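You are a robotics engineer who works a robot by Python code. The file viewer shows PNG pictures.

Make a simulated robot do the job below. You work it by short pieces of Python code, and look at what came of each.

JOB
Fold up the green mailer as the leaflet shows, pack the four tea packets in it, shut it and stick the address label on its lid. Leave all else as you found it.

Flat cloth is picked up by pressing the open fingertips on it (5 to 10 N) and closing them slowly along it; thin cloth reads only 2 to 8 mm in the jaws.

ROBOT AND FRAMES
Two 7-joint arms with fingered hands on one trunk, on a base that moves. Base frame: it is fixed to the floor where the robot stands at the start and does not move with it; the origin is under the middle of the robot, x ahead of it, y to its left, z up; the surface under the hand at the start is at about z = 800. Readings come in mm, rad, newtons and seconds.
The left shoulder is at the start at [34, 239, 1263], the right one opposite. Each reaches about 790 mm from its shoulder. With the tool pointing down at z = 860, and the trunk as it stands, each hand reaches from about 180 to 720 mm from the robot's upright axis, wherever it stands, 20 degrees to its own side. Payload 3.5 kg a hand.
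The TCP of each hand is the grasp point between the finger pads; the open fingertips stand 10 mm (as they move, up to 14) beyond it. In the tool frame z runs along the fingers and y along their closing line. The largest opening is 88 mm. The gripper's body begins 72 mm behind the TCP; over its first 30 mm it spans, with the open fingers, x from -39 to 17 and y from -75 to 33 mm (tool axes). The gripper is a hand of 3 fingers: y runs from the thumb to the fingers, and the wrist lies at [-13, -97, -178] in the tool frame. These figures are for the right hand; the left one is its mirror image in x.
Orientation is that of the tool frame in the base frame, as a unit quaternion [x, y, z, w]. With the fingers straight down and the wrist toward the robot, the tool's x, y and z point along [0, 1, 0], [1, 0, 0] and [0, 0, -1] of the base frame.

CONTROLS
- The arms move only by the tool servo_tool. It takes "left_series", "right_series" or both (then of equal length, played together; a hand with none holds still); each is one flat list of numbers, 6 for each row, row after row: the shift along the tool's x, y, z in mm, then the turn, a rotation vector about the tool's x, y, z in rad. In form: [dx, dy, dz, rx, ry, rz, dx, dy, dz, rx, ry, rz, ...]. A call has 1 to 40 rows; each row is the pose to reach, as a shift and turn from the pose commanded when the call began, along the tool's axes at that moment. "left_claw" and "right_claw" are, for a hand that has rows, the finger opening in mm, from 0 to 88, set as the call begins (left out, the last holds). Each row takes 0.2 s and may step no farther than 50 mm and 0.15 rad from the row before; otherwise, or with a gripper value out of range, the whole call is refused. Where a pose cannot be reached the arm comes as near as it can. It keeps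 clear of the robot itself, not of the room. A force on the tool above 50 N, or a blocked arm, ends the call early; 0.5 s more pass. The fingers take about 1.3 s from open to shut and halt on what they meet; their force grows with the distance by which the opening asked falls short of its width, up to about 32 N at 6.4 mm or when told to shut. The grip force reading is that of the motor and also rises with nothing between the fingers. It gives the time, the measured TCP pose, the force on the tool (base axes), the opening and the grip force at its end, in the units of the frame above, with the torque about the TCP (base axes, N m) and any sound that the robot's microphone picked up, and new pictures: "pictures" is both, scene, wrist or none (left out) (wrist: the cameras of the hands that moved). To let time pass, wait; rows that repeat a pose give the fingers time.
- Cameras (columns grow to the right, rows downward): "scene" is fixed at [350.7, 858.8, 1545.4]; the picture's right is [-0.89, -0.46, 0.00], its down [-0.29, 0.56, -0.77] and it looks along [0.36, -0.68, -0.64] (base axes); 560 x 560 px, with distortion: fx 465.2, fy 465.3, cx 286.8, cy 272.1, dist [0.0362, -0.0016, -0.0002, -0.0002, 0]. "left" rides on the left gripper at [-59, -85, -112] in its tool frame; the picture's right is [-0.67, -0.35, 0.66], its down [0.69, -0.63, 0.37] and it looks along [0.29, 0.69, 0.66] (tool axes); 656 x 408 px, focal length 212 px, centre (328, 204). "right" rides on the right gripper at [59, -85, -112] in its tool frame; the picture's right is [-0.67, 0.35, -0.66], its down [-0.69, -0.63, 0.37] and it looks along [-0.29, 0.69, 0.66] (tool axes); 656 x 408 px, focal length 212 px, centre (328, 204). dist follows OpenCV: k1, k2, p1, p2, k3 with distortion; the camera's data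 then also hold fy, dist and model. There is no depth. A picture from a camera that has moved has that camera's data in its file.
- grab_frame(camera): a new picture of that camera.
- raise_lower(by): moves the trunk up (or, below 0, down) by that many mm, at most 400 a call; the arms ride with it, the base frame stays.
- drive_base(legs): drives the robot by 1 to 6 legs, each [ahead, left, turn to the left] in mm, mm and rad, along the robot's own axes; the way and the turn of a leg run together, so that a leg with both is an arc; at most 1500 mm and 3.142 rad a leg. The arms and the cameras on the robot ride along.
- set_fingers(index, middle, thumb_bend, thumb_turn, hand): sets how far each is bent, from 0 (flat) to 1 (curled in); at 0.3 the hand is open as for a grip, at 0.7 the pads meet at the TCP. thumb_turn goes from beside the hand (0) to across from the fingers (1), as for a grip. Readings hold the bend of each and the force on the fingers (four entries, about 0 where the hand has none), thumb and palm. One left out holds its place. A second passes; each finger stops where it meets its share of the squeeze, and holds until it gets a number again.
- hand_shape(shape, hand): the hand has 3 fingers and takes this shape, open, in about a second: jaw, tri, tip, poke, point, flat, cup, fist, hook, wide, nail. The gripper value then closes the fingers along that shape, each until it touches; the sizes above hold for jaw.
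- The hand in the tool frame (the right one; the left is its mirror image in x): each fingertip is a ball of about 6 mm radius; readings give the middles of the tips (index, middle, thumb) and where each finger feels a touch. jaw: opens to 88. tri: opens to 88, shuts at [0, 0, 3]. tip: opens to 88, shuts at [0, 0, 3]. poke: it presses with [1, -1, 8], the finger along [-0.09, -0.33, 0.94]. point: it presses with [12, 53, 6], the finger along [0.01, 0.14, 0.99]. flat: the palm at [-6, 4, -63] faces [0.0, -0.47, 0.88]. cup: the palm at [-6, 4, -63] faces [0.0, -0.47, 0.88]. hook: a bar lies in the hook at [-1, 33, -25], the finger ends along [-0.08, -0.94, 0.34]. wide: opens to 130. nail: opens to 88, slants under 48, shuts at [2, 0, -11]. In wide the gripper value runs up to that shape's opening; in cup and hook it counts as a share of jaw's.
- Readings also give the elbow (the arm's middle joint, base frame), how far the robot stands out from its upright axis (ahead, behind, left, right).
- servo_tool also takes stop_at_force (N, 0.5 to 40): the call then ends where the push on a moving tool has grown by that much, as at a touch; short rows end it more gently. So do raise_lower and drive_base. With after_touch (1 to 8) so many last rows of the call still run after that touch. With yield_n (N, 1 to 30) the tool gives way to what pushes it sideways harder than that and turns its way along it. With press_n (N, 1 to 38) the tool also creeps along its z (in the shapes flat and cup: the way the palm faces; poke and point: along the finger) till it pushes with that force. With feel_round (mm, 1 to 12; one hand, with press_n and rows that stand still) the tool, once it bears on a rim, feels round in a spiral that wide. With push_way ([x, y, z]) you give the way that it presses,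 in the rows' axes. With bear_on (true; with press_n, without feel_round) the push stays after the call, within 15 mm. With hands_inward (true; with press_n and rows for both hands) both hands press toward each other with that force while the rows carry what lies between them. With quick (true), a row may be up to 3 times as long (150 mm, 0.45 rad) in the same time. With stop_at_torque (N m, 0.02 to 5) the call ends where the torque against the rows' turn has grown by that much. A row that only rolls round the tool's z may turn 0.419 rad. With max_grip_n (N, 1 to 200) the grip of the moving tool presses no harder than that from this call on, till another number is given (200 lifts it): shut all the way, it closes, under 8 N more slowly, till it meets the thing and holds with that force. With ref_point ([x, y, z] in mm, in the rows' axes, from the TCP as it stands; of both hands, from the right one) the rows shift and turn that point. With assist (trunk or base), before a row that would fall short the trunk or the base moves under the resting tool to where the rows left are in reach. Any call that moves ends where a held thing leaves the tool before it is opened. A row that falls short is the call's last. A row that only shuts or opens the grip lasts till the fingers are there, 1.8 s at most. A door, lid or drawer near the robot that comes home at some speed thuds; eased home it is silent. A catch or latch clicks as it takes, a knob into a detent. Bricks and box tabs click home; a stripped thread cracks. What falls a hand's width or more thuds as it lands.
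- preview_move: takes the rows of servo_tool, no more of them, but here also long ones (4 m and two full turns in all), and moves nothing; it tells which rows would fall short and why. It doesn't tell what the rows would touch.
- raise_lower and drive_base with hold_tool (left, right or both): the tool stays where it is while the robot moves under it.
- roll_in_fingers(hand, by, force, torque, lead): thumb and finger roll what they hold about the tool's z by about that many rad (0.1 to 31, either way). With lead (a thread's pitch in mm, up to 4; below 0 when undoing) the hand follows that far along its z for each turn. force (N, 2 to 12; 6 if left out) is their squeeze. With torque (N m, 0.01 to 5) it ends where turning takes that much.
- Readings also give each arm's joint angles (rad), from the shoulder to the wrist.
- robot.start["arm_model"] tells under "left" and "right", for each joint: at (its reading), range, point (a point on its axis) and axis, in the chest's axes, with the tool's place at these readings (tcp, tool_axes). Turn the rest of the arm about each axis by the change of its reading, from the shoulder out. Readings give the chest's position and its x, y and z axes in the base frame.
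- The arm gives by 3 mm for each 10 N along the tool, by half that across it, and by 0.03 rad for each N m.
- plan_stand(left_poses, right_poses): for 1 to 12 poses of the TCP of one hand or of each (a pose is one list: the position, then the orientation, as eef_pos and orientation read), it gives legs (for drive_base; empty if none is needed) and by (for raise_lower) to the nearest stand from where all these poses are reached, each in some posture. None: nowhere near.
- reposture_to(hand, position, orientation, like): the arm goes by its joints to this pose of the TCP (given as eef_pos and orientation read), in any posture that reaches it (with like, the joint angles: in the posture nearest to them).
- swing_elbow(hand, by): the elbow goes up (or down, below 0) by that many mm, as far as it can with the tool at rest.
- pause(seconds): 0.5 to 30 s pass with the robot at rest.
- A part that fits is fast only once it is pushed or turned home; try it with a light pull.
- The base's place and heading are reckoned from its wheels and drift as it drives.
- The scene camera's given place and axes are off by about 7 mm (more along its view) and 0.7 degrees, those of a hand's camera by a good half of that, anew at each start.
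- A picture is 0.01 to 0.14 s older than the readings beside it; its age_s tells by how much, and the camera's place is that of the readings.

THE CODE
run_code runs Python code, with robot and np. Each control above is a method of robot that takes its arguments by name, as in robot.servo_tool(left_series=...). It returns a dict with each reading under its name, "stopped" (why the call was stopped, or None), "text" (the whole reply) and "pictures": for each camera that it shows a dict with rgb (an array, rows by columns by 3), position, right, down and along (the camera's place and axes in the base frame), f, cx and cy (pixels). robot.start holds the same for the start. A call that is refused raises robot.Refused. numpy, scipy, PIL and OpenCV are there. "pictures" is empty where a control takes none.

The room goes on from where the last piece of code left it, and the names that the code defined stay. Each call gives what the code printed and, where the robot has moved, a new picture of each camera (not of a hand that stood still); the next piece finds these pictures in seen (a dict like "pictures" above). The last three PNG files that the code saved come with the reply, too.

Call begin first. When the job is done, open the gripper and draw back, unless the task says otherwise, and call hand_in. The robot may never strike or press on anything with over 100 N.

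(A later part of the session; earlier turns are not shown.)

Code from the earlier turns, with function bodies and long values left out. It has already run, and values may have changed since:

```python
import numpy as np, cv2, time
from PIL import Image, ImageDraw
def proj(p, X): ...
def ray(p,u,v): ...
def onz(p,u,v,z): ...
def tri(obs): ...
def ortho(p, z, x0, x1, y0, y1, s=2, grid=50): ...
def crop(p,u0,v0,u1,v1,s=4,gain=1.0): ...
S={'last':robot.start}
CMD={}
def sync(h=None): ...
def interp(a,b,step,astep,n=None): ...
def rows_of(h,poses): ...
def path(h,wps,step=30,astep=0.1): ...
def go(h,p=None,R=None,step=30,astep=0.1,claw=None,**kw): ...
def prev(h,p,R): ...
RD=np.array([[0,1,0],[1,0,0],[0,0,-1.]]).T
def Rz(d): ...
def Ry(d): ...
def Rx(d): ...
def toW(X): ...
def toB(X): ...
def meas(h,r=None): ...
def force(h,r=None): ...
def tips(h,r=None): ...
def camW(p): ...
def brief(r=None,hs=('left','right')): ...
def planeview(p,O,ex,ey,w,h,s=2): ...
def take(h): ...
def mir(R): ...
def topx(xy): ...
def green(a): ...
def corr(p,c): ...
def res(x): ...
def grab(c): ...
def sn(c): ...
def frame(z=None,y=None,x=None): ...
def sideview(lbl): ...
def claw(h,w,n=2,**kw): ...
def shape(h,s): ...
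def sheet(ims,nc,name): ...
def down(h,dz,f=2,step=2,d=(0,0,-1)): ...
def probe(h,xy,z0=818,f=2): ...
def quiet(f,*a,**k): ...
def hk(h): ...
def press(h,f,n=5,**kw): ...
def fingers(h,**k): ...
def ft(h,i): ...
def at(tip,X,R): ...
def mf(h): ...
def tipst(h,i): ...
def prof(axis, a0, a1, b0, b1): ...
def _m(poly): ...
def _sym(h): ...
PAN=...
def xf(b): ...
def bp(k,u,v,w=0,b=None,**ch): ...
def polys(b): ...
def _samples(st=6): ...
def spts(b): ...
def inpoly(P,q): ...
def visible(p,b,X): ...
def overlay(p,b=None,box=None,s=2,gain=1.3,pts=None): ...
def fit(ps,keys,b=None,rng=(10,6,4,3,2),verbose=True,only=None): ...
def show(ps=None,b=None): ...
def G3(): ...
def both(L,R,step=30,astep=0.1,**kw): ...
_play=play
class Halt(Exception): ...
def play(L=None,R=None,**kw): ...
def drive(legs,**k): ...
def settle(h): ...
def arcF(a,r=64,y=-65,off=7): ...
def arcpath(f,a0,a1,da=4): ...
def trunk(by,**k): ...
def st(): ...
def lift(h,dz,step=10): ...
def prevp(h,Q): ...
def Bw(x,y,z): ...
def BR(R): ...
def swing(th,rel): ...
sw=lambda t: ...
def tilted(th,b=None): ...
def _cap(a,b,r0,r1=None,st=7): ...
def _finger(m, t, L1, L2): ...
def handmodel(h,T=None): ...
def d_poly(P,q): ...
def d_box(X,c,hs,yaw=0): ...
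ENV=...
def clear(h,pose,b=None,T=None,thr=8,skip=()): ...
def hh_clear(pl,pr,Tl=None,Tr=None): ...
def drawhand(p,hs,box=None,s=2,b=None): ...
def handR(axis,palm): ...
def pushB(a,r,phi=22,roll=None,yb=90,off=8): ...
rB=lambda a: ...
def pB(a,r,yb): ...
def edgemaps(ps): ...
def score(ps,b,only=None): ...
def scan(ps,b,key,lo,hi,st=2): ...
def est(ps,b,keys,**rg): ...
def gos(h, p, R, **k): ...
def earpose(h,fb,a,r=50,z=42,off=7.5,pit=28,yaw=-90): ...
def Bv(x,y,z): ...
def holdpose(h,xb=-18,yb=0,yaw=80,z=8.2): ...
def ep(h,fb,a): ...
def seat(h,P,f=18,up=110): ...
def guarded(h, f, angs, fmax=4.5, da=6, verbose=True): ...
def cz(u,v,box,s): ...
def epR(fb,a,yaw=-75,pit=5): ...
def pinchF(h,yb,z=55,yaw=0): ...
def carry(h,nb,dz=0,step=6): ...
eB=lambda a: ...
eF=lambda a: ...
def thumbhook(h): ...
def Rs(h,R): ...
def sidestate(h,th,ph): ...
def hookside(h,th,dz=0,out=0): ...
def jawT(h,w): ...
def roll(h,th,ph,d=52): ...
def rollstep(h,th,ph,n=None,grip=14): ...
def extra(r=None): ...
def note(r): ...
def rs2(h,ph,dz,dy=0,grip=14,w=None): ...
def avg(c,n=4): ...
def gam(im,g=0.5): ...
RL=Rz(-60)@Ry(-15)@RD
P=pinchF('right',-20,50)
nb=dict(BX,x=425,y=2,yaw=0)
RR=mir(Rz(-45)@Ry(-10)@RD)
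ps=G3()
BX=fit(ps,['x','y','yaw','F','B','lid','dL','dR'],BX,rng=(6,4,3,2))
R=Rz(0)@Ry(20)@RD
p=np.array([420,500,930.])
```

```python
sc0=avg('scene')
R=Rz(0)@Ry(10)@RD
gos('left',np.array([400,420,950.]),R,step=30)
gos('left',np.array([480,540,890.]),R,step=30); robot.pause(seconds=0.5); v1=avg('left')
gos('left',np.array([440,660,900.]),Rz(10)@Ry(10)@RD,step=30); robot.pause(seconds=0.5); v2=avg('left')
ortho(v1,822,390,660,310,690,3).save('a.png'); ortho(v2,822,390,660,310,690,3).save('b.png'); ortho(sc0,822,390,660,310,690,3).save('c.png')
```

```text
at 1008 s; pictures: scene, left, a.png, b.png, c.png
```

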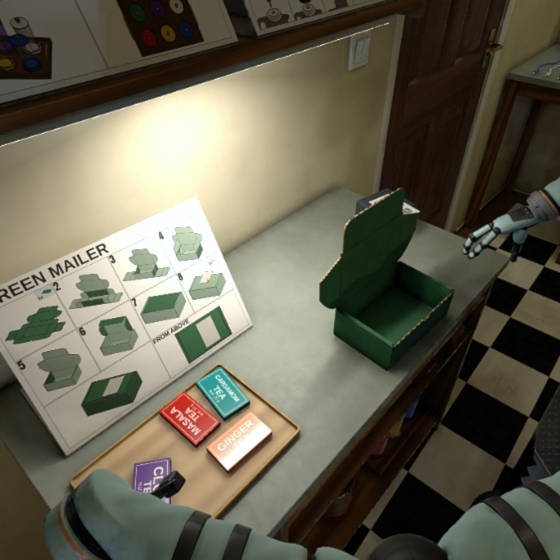

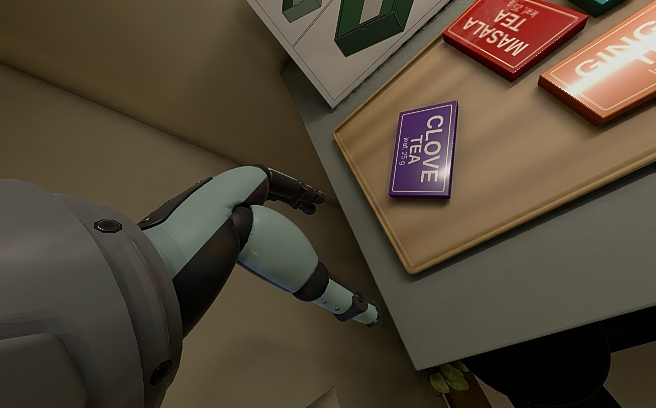

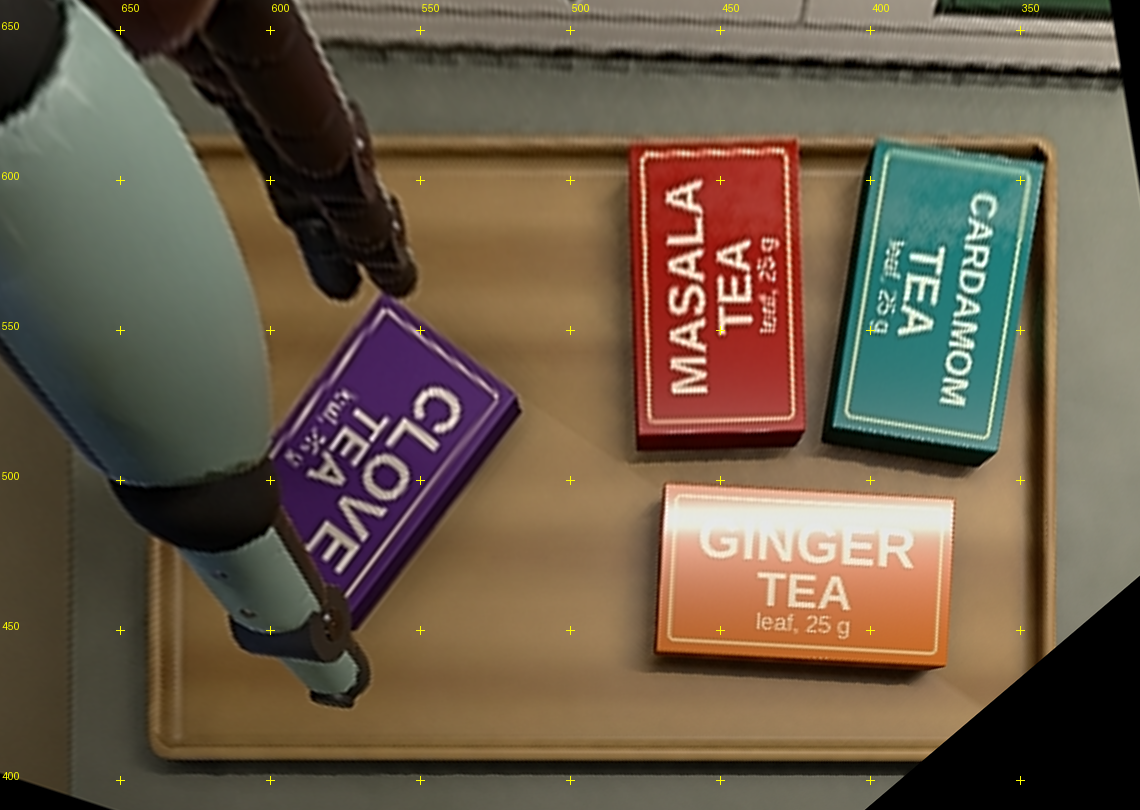

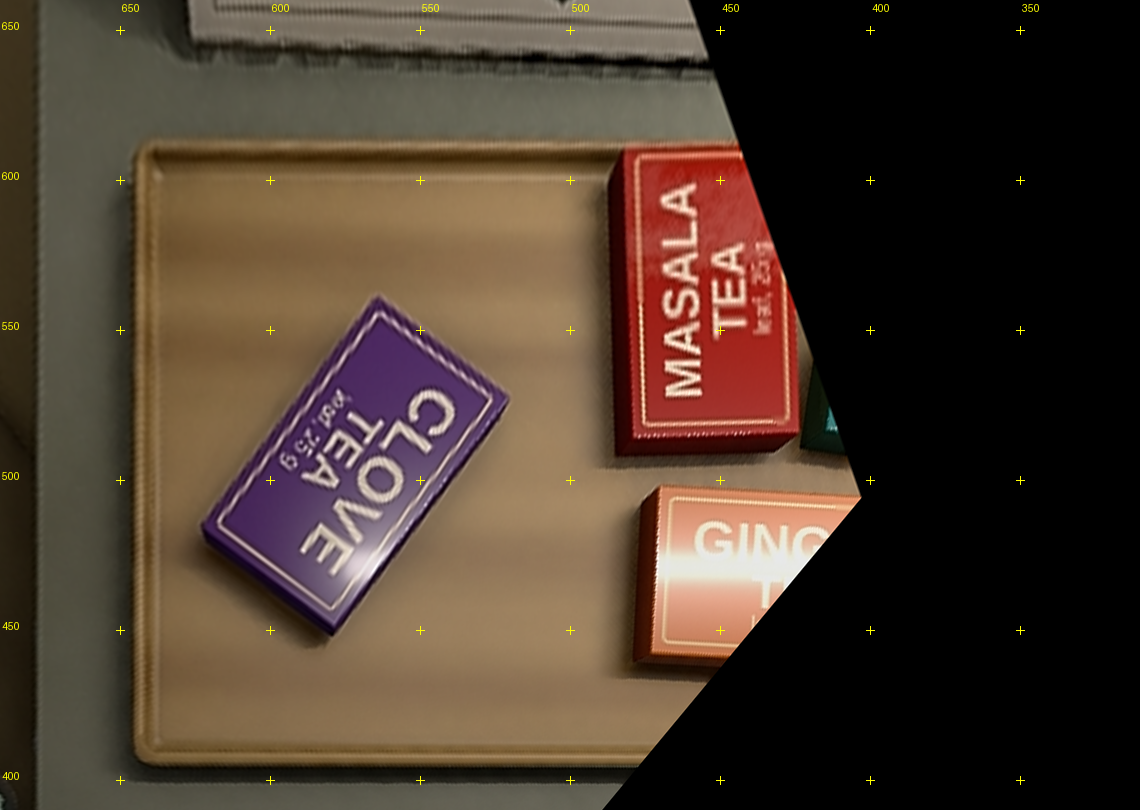

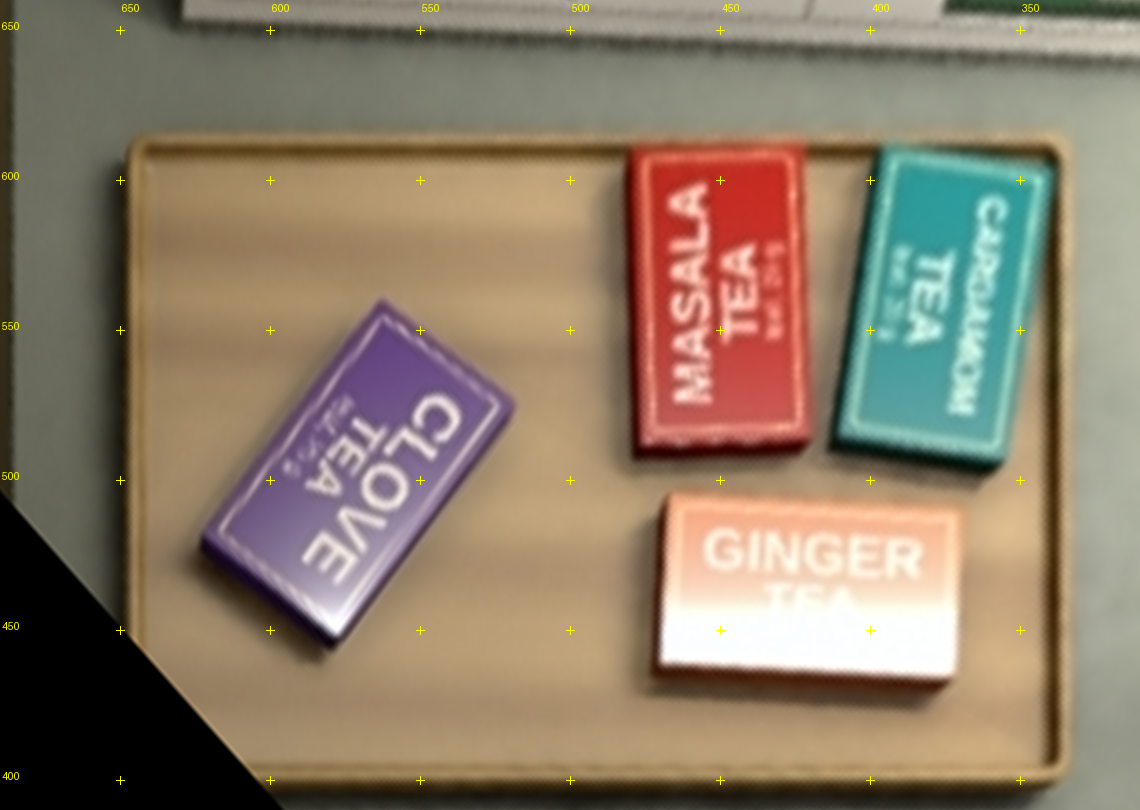

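```python
def o2w(u,v,z=822,x1=660,y1=690,s=3): return np.array([x1-v/s,y1-u/s,z])
def obs(p,u,v): 
    uv=proj(p,o2w(u,v)); return (p,uv[0],uv[1])
for nm,a,c in(('mas',(629,143),(624,148)),('mas',(638,435),(631,437)),('mas',(804,430),(799,433)),('gin',(665,483),(659,485)),('gin',(655,652),(650,654)),('clo',(383,293),(378,295))):
    print(nm,tri([obs(v1,*a),obs(v2,*c)]))
# bottom corners of masala / ginger
for nm,a,c in(('masb',(637,449),(616,455)),('ginb',(654,656),(632,661))):
    print(nm,tri([obs(v1,*a),obs(v2,*c)]))
def rect(p,pts,z):
    X=np.array([onz(*obs(p,*q),z) for q in pts]); c=X.mean(0); e=[X[(i+1)%4]-X[i] for i in range(4)]; L=[np.linalg.norm(v) for v in e]
    d=(e[0]-e[2]) if L[0]>L[1] else (e[1]-e[3]); return c,np.round(L,1),np.degrees(np.arctan2(d[1],d[0]))
for nm,p_,pts in(('gin',v1,[(665,483),(955,498),(945,665),(655,652)]),('mas',v1,[(629,143),(797,139),(804,430),(638,435)]),('car',v1,[(876,139),(1044,161),(997,452),(828,427)]),('clo',v2,[(378,295),(509,398),(333,630),(201,526)])):
    print(nm,rect(p_,pts,819))
```

```text
mas (array([614.7, 480.3, 819. ]), [0.5295785853224014, 0.5295785853225965])
mas (array([517.3, 477.2, 817.4]), [0.11161158427893557, 0.1116115842789438])
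mas (array([518. , 421. , 818.7]), [0.3163445979910336, 0.31634459799092357])
gin (array([500.6, 468.1, 818. ]), [0.13148195041335306, 0.13148195041341787])
gin (array([443. , 471.5, 818.6]), [0.13801402168846263, 0.13801402168826613])
clo (array([564.6, 563.6, 818.8]), [0.17119724712270365, 0.17119724712273213])
masb (array([517.1, 477.4, 807.6]), [0.33315324978976923, 0.3331532497897511])
ginb (array([443.5, 471.3, 806.9]), [0.027643217365823442, 0.02764321736595555])
gin (array([469.3, 420.8, 819. ]), array([98.3, 56.6, 98.3, 57.3]), np.float64(-92.76296528476956))
mas (array([566.7, 450.5, 819. ]), array([56.9, 98.5, 56.2, 98.9]), np.float64(-178.42891632848753))
car (array([564. , 376.3, 819. ]), array([57.4, 99.8, 57.8, 98.8]), np.float64(170.68050492718032))
clo (array([507.6, 571.3, 819. ]), array([56.3, 98.5, 56.8, 98.4]), np.float64(142.67628369829217))
at 1008 s; pictures: none, as the robot has not moved
```

```python
PKT={'gin':(469.3,420.8,-92.8),'mas':(566.7,450.5,1.6),'car':(564.0,376.3,-9.3),'clo':(507.6,571.3,-37.3)}
ENV['tray']=lambda X:d_box(X,np.array([510,490,803.]),np.array([106,153,3.5]))
def gripR(yaw,tilt=8): return Rz(yaw)@Rx(-tilt)@RD
for t in(8,-8):
    R=gripR(-90,t); print(t,R@np.array([13,-97,-178.]))
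def pickpose(x,y,yaw,z=813.5,tilt=8): return at(np.array([1.0,0,2.6]),np.array([x,y,z]),gripR(yaw,tilt))
def placepose(yb,layer,xb=10,tilt=8): return at(np.array([1.0,0,2.6]),Bw(xb,yb,1+12*layer+7),gripR(-90+BX['yaw'],tilt))
for t in (8,-8):
  for yb in(-45,45):
    P=placepose(yb,0,tilt=t); print(t,yb,P[0],clear('left',P,BX,jawT('left',68),thr=14,skip=('floor','table')))
print([ (j['range']) for j in robot.start['arm_model']['left']['joints']] if 'joints' in robot.start['arm_model']['left'] else robot.start['arm_model']['left'])
```

```text
8 [ 37.6  97.  174.5]
-8 [-11.9  97.  178.1]
8 -45 [434.6 -44.4 810.7] wrist/lid:-13 wrist/T:-4 ring/lid:-3 middle/IR:3 middle/SR:10 index/IR:10 middle/eBR:12
8 45 [438.9  45.5 810.7] wrist/dL:-16 ring/dL:-4 ring/lid:-3 wrist/lid:-0 thumb/IL:11
-8 -45 [433.9 -44.4 810.4] middle/IR:3 middle/SR:10 index/IR:10 middle/eBR:13
-8 45 [438.1  45.5 810.4] thumb/IL:11
{'at': [0.63862, -0.01169, 0.08255, 1.92335, 0.7929, -2.34328, 0.93846], 'range': [[-1.15192, 2.96706], [-0.40143, 2.56563], [-2.56563, 2.56563], [0.03491, 2.51327], [-2.86234, 2.86234], [-2.86234, 2.86234], [-3.00197, 3.00197]], 'point': [[37.5, 173.0, 1.1], [49.3, 239.2, 4.9], [100.7, 233.2, -69.1], [244.2, 216.3, -225.4], [319.6, 207.5, -166.8], [430.0, 194.8, -7.3], [464.9, 194.8, -49.8]], 'axis': [[0.0006, -0.9553, -0.2955], [0.8018, -0.1762, 0.571], [-0.569, 0.0671, 0.8196], [-0.1159, -0.9933, 0.0009], [-0.5677, 0.0655, -0.8207], [-0.8572, -0.5118, -0.0574], [-0.6353, 0.0, 0.7723]], 'slides': [False, False, False, False, False, False, False], 'tcp': [534.4, 182.1, -180.8], 'tool_axes': [[0.0, 1.0, 0.0], [0.9991, 0.0, 0.0426], [0.0426, 0.0, -0.9991]]}
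at 1008 s; pictures: none, as the robot has not moved
```

```python
def pickpose(x,y,yaw,z=813.5,tilt=-8): return at(np.array([1.0,0,2.6]),np.array([x,y,z]),gripR(yaw,tilt))
def placepose(yb,layer,xb=10,tilt=-8): return at(np.array([1.0,0,2.6]),Bw(xb,yb,1+12*layer+7),gripR(-90+BX['yaw'],tilt))
for k,yaws in(('clo',(52.7,-127.3)),('gin',(-2.8,)),('mas',(-88.4,91.6)),('car',(-99.3,80.7))):
    for yw in yaws:
        P=pickpose(*PKT[k][:2],yw); t=robot.preview_move(left_series=rows_of('left',[(P[0]+[0,0,60],P[1]),P]))['text']
        print(k,yw,clear('left',P,BX,jawT('left',68),thr=25,skip=('tray','table')),'|',t[:420].replace('\n',' '))
print(prevp('left',[(placepose(-41,0)[0]+[0,0,100],placepose(-41,0)[1]),placepose(-41,0),placepose(47,0)]))
print(S['last']['stands out'],toW(S['last']['chest position']))
```

```text
clo 52.7  | every row is in reach left fingertips at the last pose, as now bent (base frame): [[740.0, 678.0, 814.0], [732.0, 690.0, 815.0], [658.0, 621.0, 816.0]]
clo -127.3  | left hand would fall short: row 1, 2 (row 1: the arm is stretched; short by 86.0 mm and 1.868 rad; no clear posture reaches the last pose from here; it does with the base 71.0 mm ahead and 71.0 to the left and the trunk moved by -150.0; with assist the robot looks for a place from which the rows are in reach) left fingertips at the last pose, as now bent (base frame): [[654.0, 627.0, 814.0], [662.0, 616.0, 815.0], [7
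gin -2.8  | every row is in reach left fingertips at the last pose, as now bent (base frame): [[666.0, 496.0, 814.0], [670.0, 510.0, 815.0], [573.0, 532.0, 816.0]]
mas -88.4  | left hand would fall short: row 1, 2 (row 1: the arm is stretched; short by 96.0 mm and 0.663 rad; the last pose is in reach with the trunk moved by -100.0 mm; with assist the robot looks for a place from which the rows are in reach) left fingertips at the last pose, as now bent (base frame): [[705.0, 474.0, 814.0], [718.0, 470.0, 815.0], [733.0, 570.0, 815.0]]
mas 91.6  | left hand would fall short: row 1, 2 (row 1: the arm is stretched; short by 8.0 mm and 0.052 rad; the last pose is in reach with the trunk moved by -100.0 mm; with assist the robot looks for a place from which the rows are in reach) left fingertips at the last pose, as now bent (base frame): [[740.0, 568.0, 814.0], [726.0, 571.0, 815.0], [712.0, 472.0, 815.0]]
car -99.3  | left hand would fall short: row 1, 2 (row 1: the arm is stretched; short by 63.0 mm and 0.401 rad; the last pose is in reach with the trunk moved by -100.0 mm; with assist the robot looks for a place from which the rows are in reach) left fingertips at the last pose, as now bent (base frame): [[674.0, 407.0, 814.0], [687.0, 401.0, 815.0], [720.0, 496.0, 815.0]]
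car 80.7  | every row is in reach left fingertips at the last pose, as now bent (base frame): [[726.0, 493.0, 814.0], [714.0, 499.0, 815.0], [680.0, 404.0, 815.0]]
every row is in reach
[604.0, 245.0, 712.0, 584.0] [ -60.2    2.7 1097.2]
at 1010 s; pictures: scene
```

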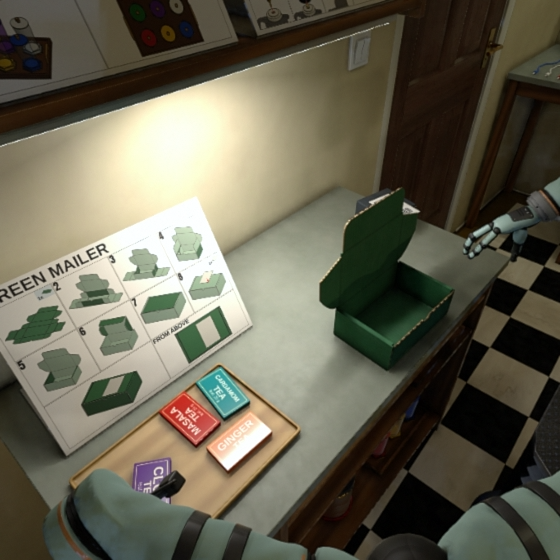

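```python
def lower(h,P,fmax=3):
    gos(h,P[0]+[0,0,22],P[1],step=15); settle(h)
    r=play(**{hk(h):path(h,[P],2.5)},stop_at_force=fmax)
    print('lowered',r['stopped'],meas(h)[0]-P[0],mf(h),tips(h).round(1).tolist(),S['last'][h+'_finger forces'])
P=pickpose(*PKT['clo'][:2],52.7,z=814)
gos('left',P[0]+[0,0,80],P[1],step=30,claw=74); lower('left',P)
pl=grab('left'); im=ortho(pl,818.5,430,590,490,650,5); im.save('a.png')
```

```text
lowered None [-0.2  1.7  2. ] [0.1 0.1 0.1] [[538.8, 604.0, 814.9], [527.5, 611.3, 816.9], [482.2, 536.3, 816.1]] [0.0, 0.0, 0.0, 0.0, 0.1, 0.0]
at 1020 s; pictures: scene, left, a.png
```

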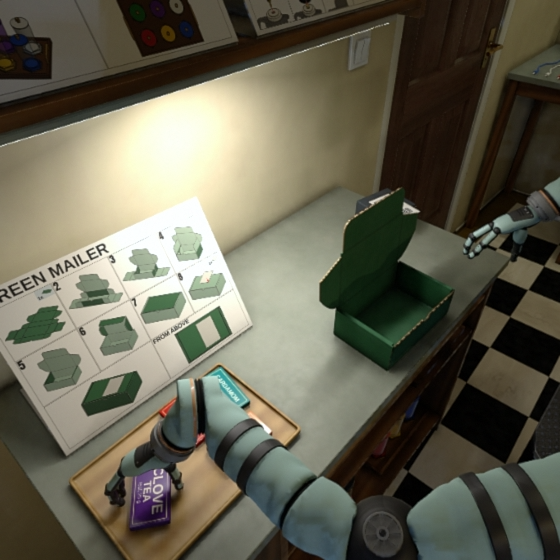

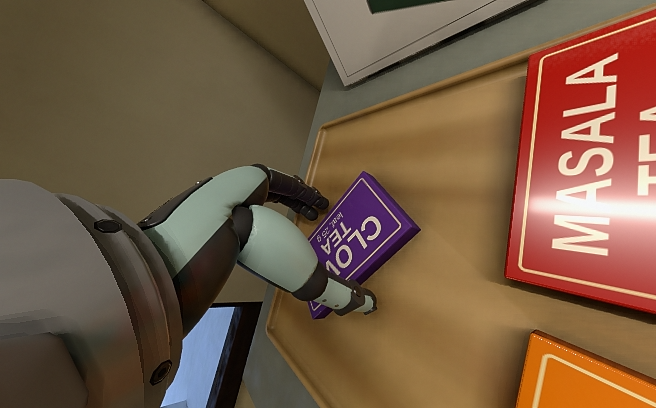

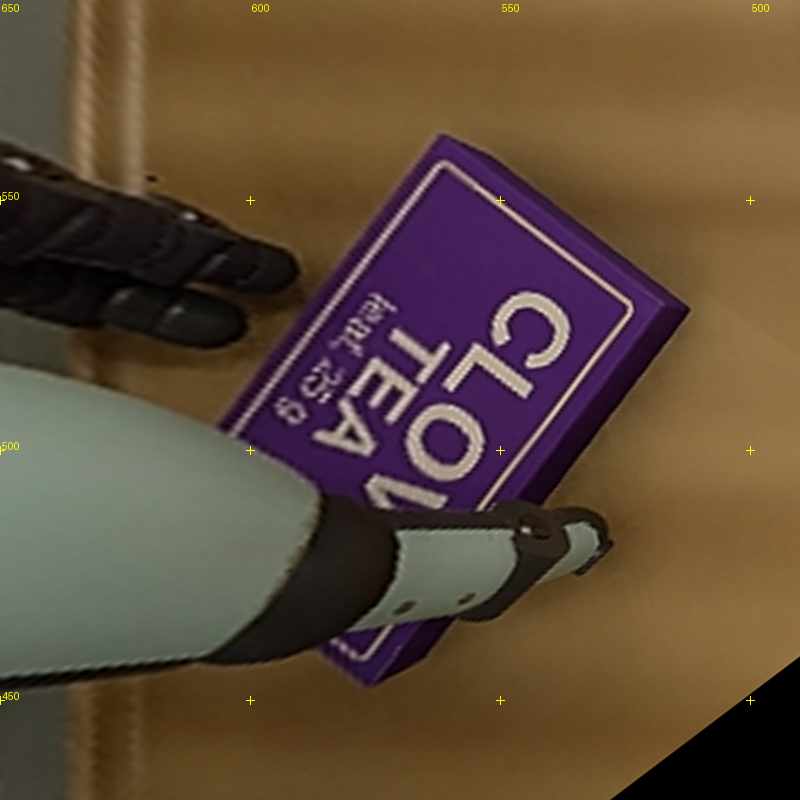

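```python
r=down('left',2.5,2,1); print(r['stopped'],tips('left')[:,2],mf('left'))
r=claw('left',40,n=3,max_grip_n=10); print(r['left_gripper_width'],r['left_finger_force'],r['left_finger forces'],mf('left'),tips('left')[:,2])
go('left',CMD['left'][0]+[0,0,16],None,step=4); go('left',CMD['left'][0]+[0,0,60],None,step=12)
r=S['last']; print(r['left_gripper_width'],r['left_finger forces'],mf('left'))
```

```text
None [813.  815.  814.2] [-0.3 -0.3 -0.5]
53.5 10.3 [6.5, 3.1, 0.1, 0.0, 9.1, 0.0] [0.1 0.5 0.5] [812.8 814.3 813.1]
53.5 [6.0, 3.2, 0.0, 0.0, 9.3, 0.1] [-0.2  0.1 -0.3]
at 1029 s; pictures: scene, left
```

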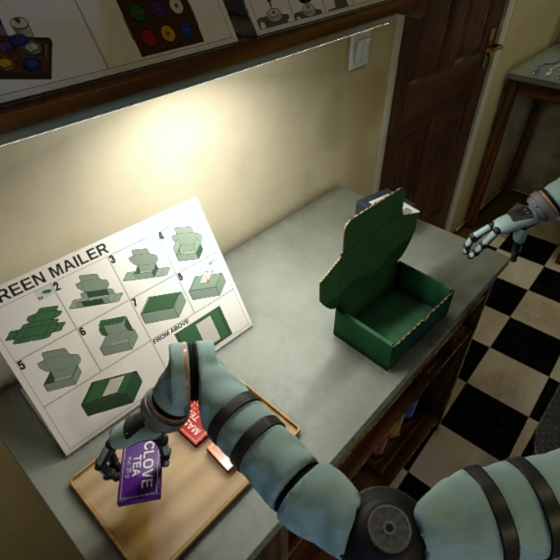

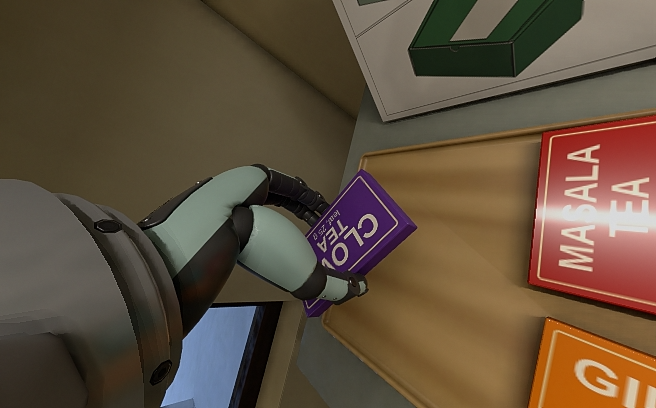

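```python
gos('right',np.array([300,-230,960.]),RR,step=30)
def carry_in(yb,layer):
    P=placepose(yb,layer); R=P[1]
    wp=[(np.array([430,370,915.]),gripR(-35,-8)),(np.array([405,220,920.]),R),(np.array([410,P[0][1],915.]),R),(np.array([P[0][0]-3,P[0][1],905.]),R)]
    for q in path('left',wp,25):
        c=clear('left',q,BX,thr=10); d=hh_clear(q,CMD['right'])
        if c or d[0]<25: print(q[0],c,d)
    play(L=path('left',wp,22,0.09)); settle('left')
    return P
P=carry_in(-41,0)
ps=G3(); BX=fit(ps,['x','y','yaw','F','B','lid','dL','dR'],BX,rng=(5,4,3,2)); show(ps,BX); print(meas('left')[0],P[0])
```

```text
fit {'x': 428.0, 'y': 0.3, 'yaw': -2.8, 'F': 87.7, 'B': 88.8, 'lid': -1.9, 'dL': 3.9, 'dR': 3.1} n 1196 {'F': 196, 'B': 94, 'lid': 141, 'dL': 87, 'dR': 29} med 0.28
[430.9 -40.4 904. ] [434.1 -40.4 810.4]
at 1045 s; pictures: scene, right, left, a.png, b.png, c.png
```

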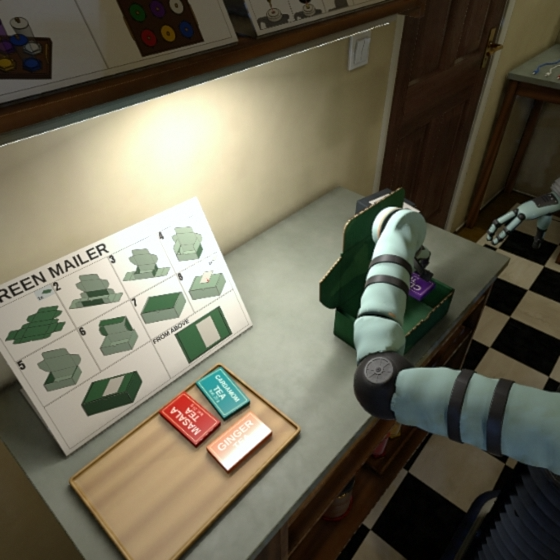

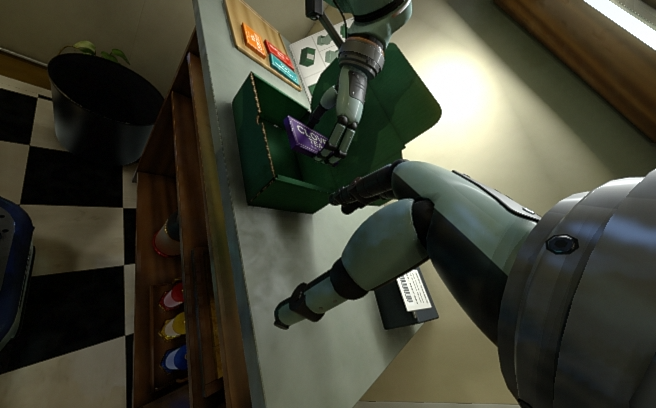

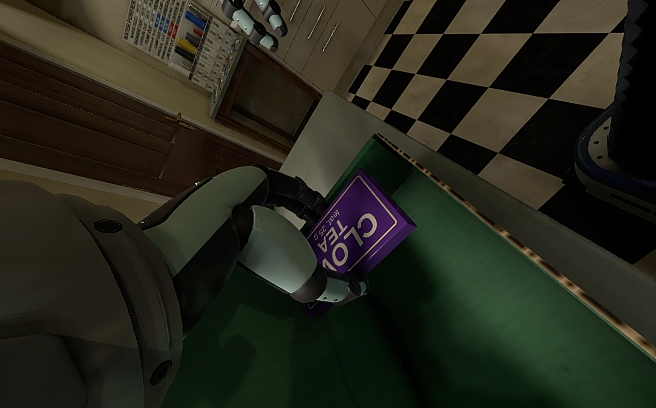

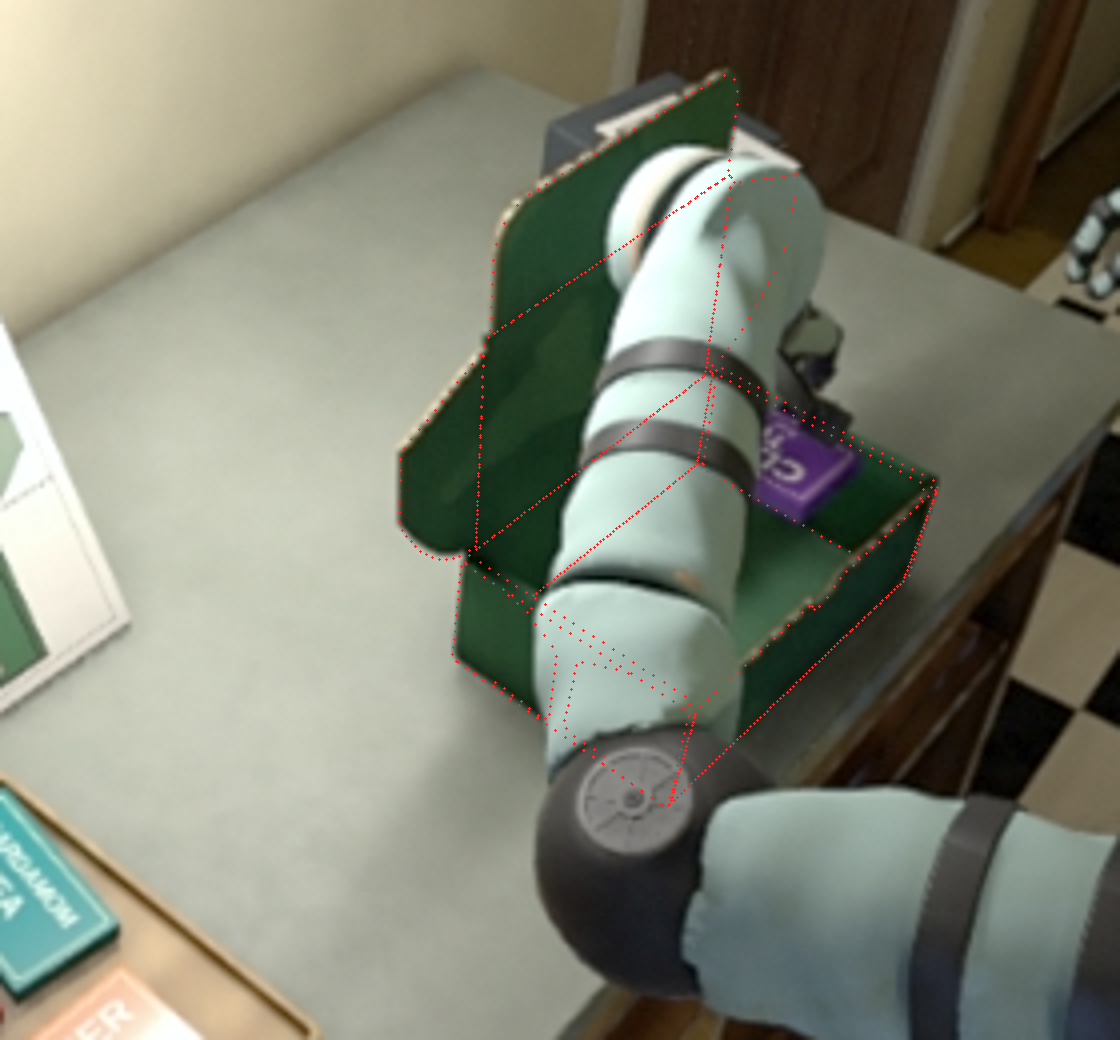

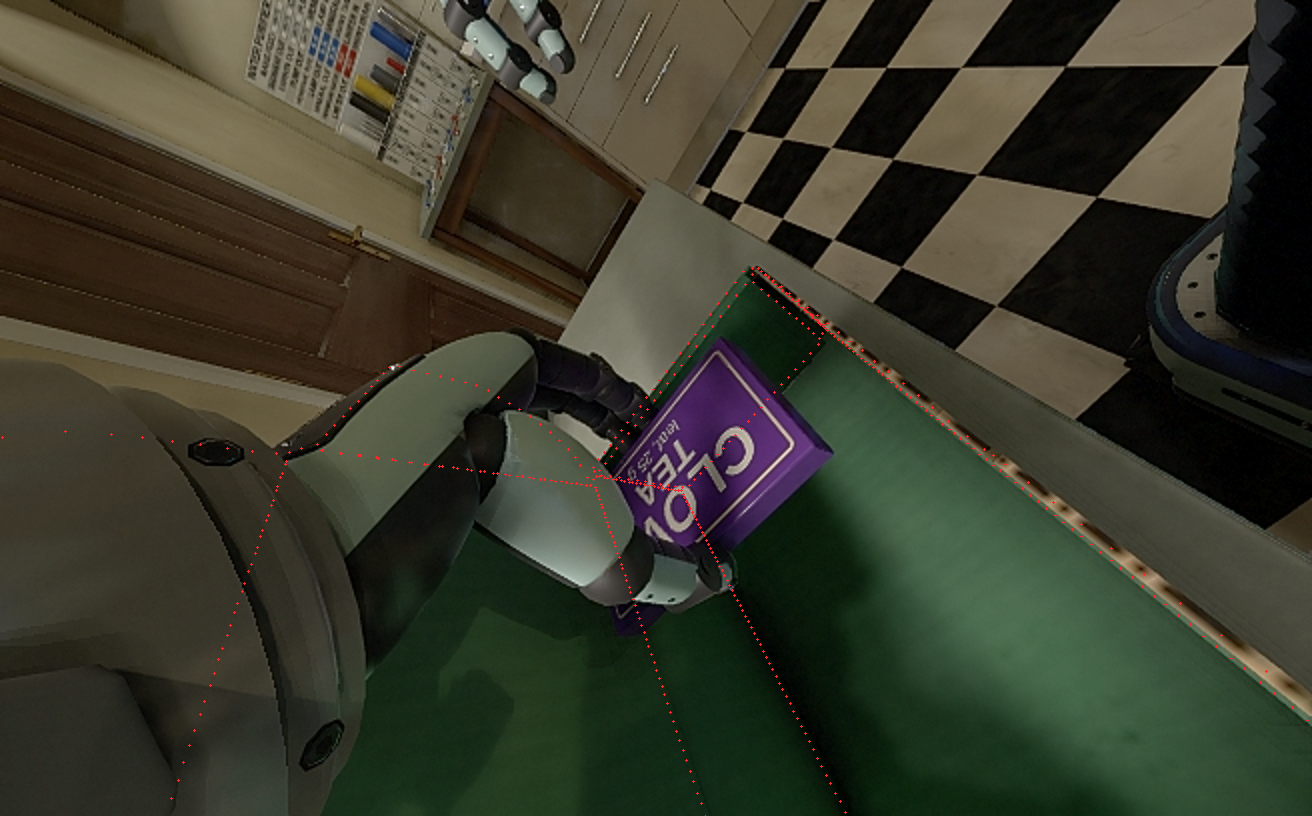

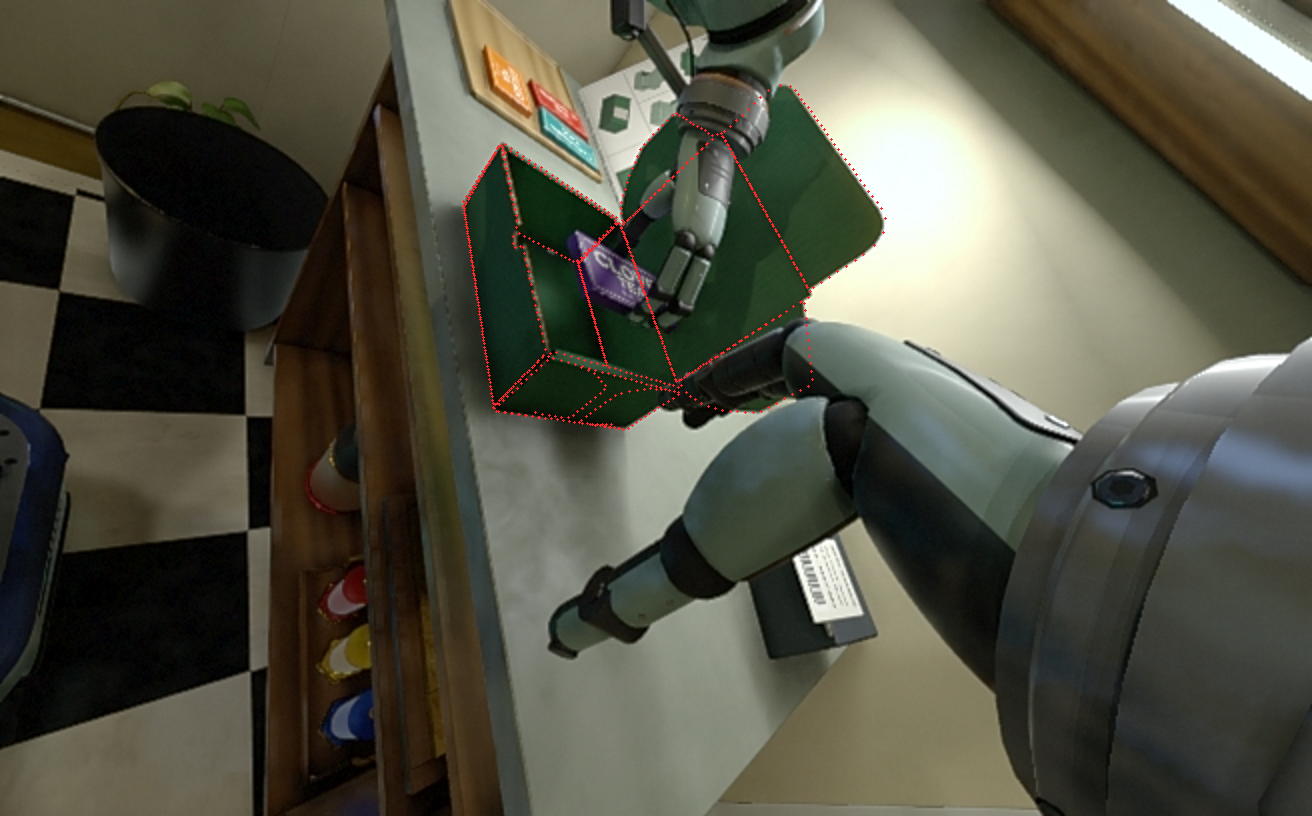

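```python
def put(yb,layer):
    P=placepose(yb,layer)
    go('left',P[0]+[0,0,12],P[1],step=10); print(mf('left'))
    r=down('left',16,1.5,1.2); print(r['stopped'],meas('left')[0]-P[0],mf('left'),tips('left')[:,2])
    claw('left',65,n=3); print(mf('left'),S['last']['left_finger forces'])
    sync('left'); gos('left',P[0]+[-1,0,30],P[1],step=8); gos('left',P[0]+[-12,0,105],P[1],step=15)
put(-41,0)
ps=G3(); BX=fit(ps,['x','y','yaw','F','B','lid','dL','dR'],BX,rng=(5,4,3,2))
```

```text
[-0.4  0.3 -0.1]
  stopped: stopped in row 9 (left hand): the force on the tool changed by as much as was asked; the commanded pose now lies on the row's line, as far along as the tool got
stopped in row 9 (left hand): the force on the tool changed by as much as was asked; the commanded pose now lies on the row's line, as far along as the tool got [-0.2  0.9  3.7] [-0.3  0.   0.1] [809.7 811.  811.4]
[0.1 0.2 0.1] [0.1, 0.0, 0.0, 0.0, 0.1, 0.0]
fit {'x': 428.1, 'y': -0.4, 'yaw': -3.1, 'F': 87.3, 'B': 87.5, 'lid': 0.3, 'dL': 5.3, 'dR': 6.3} n 1270 {'F': 160, 'B': 140, 'lid': 156, 'dL': 82, 'dR': 32} med 0.30
at 1058 s; pictures: scene, left
```

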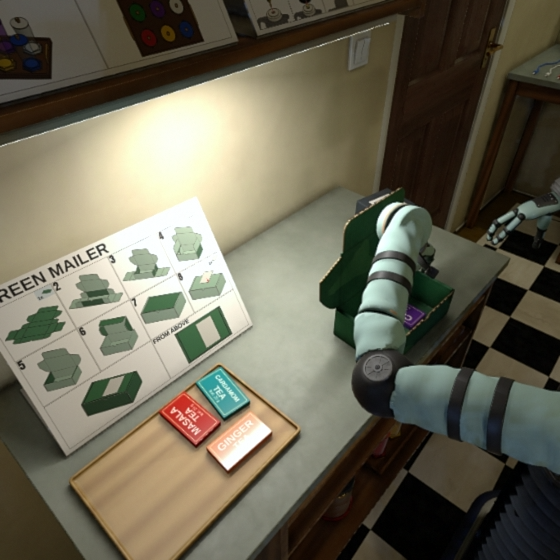

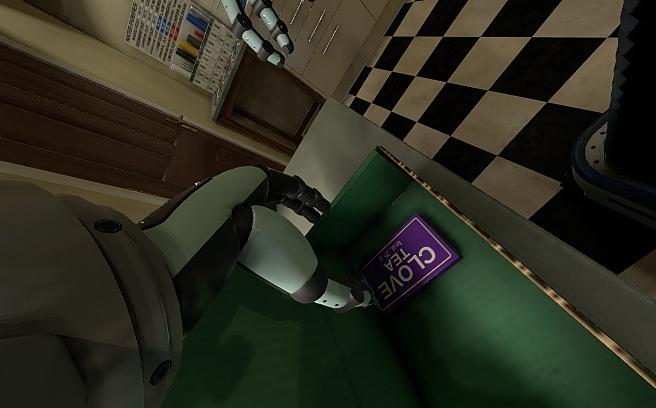

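```python
def carry_out(P):
    R=CMD['left'][1]
    wp=[(np.array([405,220,920.]),R),(np.array([430,370,915.]),gripR(-35,-8)),(P[0]+[0,0,60],P[1])]
    for i in range(3):
        r=_play(L=path('left',wp,30,0.1))
        if not r['stopped']: break
        raise Halt(r['stopped'])
P=pickpose(*PKT['gin'][:2],-2.8,z=813)
carry_out(P); claw('left',67,n=2,max_grip_n=10)
gos('left',P[0]+[0,0,16],P[1],step=12); settle('left'); print(tips('left'),meas('left')[0]-P[0])
pl=avg('left',2); im=ortho(pl,818.5,420,560,350,500,6,grid=10); d=ImageDraw.Draw(im)
for t in tips('left'):
    u,v=(500-t[1])*6,(560-t[0])*6; d.ellipse([u-36,v-36,u+36,v+36],outline=(0,255,255))
im.save('a.png')
```

```text
[[510.7 413.5 829.1]
 [510.7 428.  830.5]
 [430.8 422.6 830.5]] [ 1.7  0.5 17. ]
at 1069 s; pictures: scene, left, a.png
```

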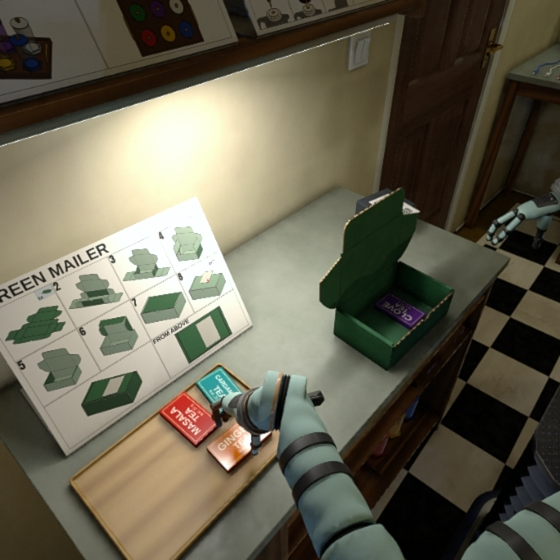

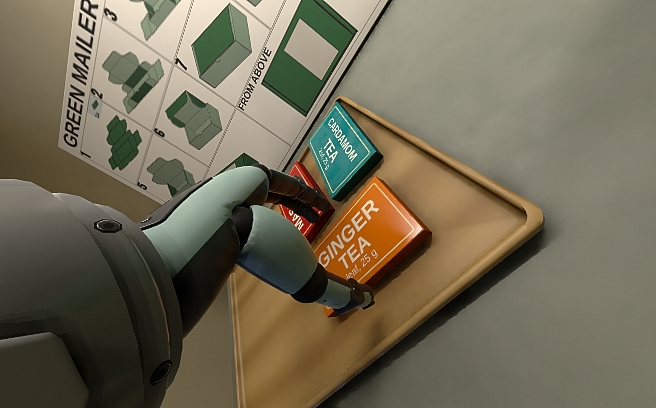

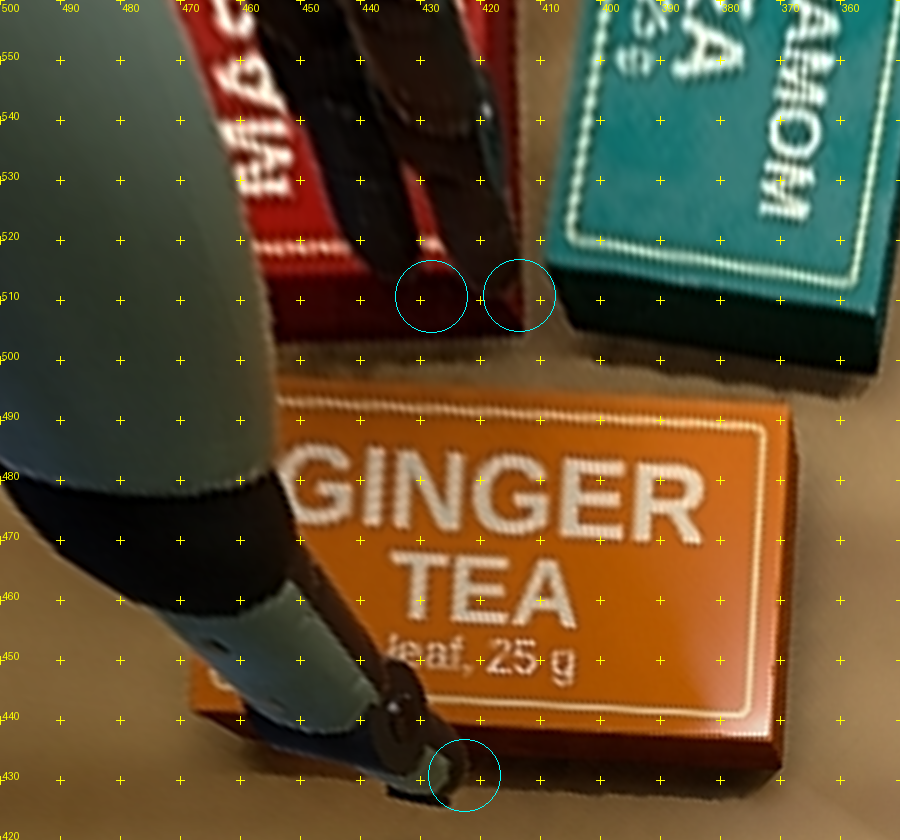

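```python
def grip_lift(P,dz=2):
    gos('left',P[0]+[0,0,15],P[1],step=6)
    r=play(L=path('left',[(P[0]-[0,0,dz-1],P[1])],2),stop_at_force=2); print(r['stopped'],tips('left').round(1).tolist(),mf('left'),S['last']['left_finger forces'])
    if tips('left')[:,2].mean()>815.8: print('too high'); return False
    r=claw('left',40,n=3,max_grip_n=10); print(r['left_gripper_width'],r['left_finger_force'],r['left_finger forces'],mf('left'),tips('left')[:,2])
    go('left',CMD['left'][0]+[0,0,16],None,step=4); go('left',CMD['left'][0]+[0,0,60],None,step=12)
    r=S['last']; print(r['left_gripper_width'],r['left_finger forces'],mf('left')); return True
P=(P[0]+[-4.5,-1.5,0],P[1])
ok=grip_lift(P)
```

```text
None [[505.0, 412.7, 811.4], [504.9, 427.3, 812.8], [425.0, 421.8, 812.8]] [-0.1  0.   0.5] [0.7, 0.1, 0.0, 0.1, 0.0, 0.0]
52.5 10.1 [7.4, 4.1, 0.0, 0.1, 9.6, 0.0] [-0.2  0.5  1.4] [811.6 812.6 811.8]
52.7 [5.5, 4.0, 0.0, 0.0, 9.4, 0.0] [-0.1  0.3 -0.2]
at 1079 s; pictures: scene, left
```

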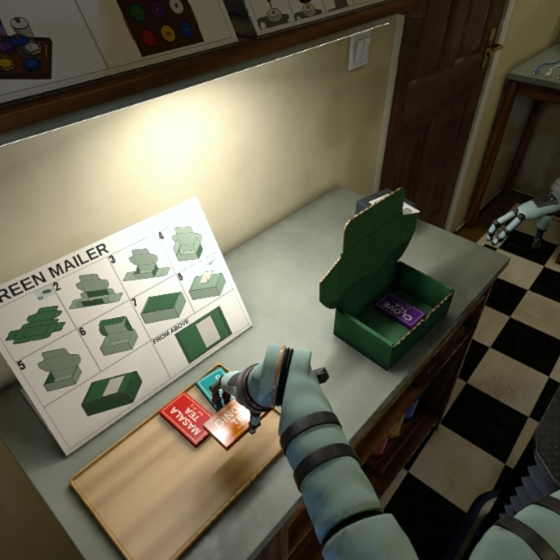

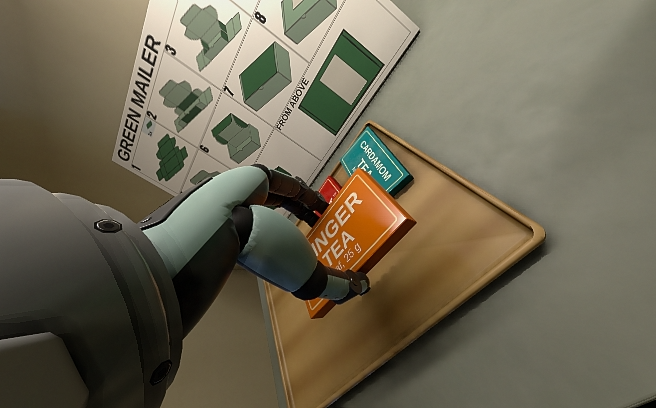

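```python
P=carry_in(45,0)
put(45,0)
ps=G3(); BX=fit(ps,['x','y','yaw','F','B','lid','dL','dR'],BX,rng=(5,4,3,2))
```

```text
!! left off by 6.1 mm 0.010 rad
[ 0.1 -0.2 -0.3]
  stopped: stopped in row 9 (left hand): the force on the tool changed by as much as was asked; the commanded pose now lies on the row's line, as far along as the tool got
stopped in row 9 (left hand): the force on the tool changed by as much as was asked; the commanded pose now lies on the row's line, as far along as the tool got [ 0.3 -0.3  4.8] [-0.  -0.1  0.4] [810.6 812.7 812.2]
[-0.  -0.1  0. ] [0.0, 0.0, 0.1, 0.0, 0.0, 0.1]
fit {'x': 427.8, 'y': 1.4, 'yaw': -3.0, 'F': 89.5, 'B': 87.5, 'lid': 0.2, 'dL': 5.5, 'dR': 0.4} n 1615 {'F': 229, 'B': 130, 'lid': 198, 'dL': 93, 'dR': 83} med 0.48
at 1100 s; pictures: scene, left
```

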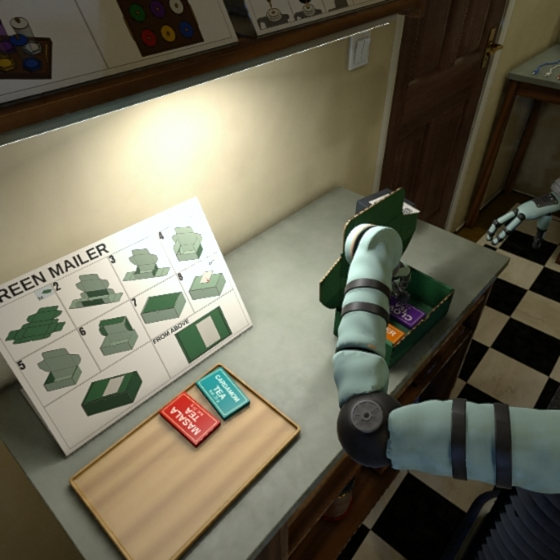

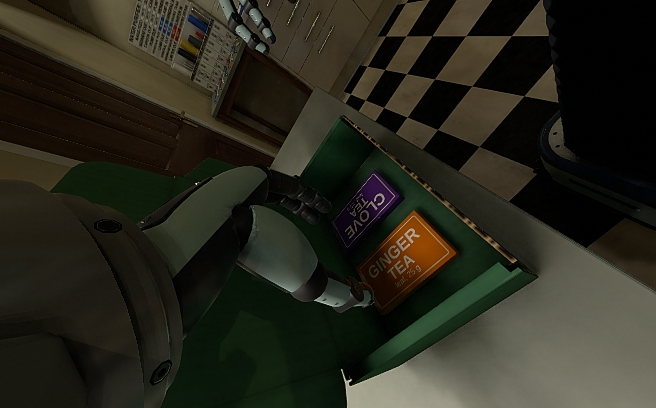

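```python
gos('left',np.array([400,220,925.]),None,step=30); gos('left',np.array([390,330,930.]),gripR(-70,-8),step=30)
drive([[90,0,0]])
for k,yaws in(('mas',(-88.4,91.6)),('car',(-99.3,80.7))):
    for yw in yaws:
        P=pickpose(*PKT[k][:2],yw); t=robot.preview_move(left_series=rows_of('left',[(P[0]+[0,0,60],P[1]),P]))['text']
        print(k,yw,clear('left',P,BX,jawT('left',68),thr=25,skip=('tray','table')),'|',t.split('\n')[0][:300])
print(prevp('left',[(placepose(-41,0)[0]+[0,0,100],placepose(-41,0)[1]),placepose(-41,0),placepose(47,0)]))
```

```text
base [2.7 1.1 0. ] 0.2885057675724312 None
mas -88.4  | every row is in reach
mas 91.6  | every row is in reach
car -99.3  | every row is in reach
car 80.7  | every row is in reach
every row is in reach
at 1108 s; pictures: scene, right, left
```

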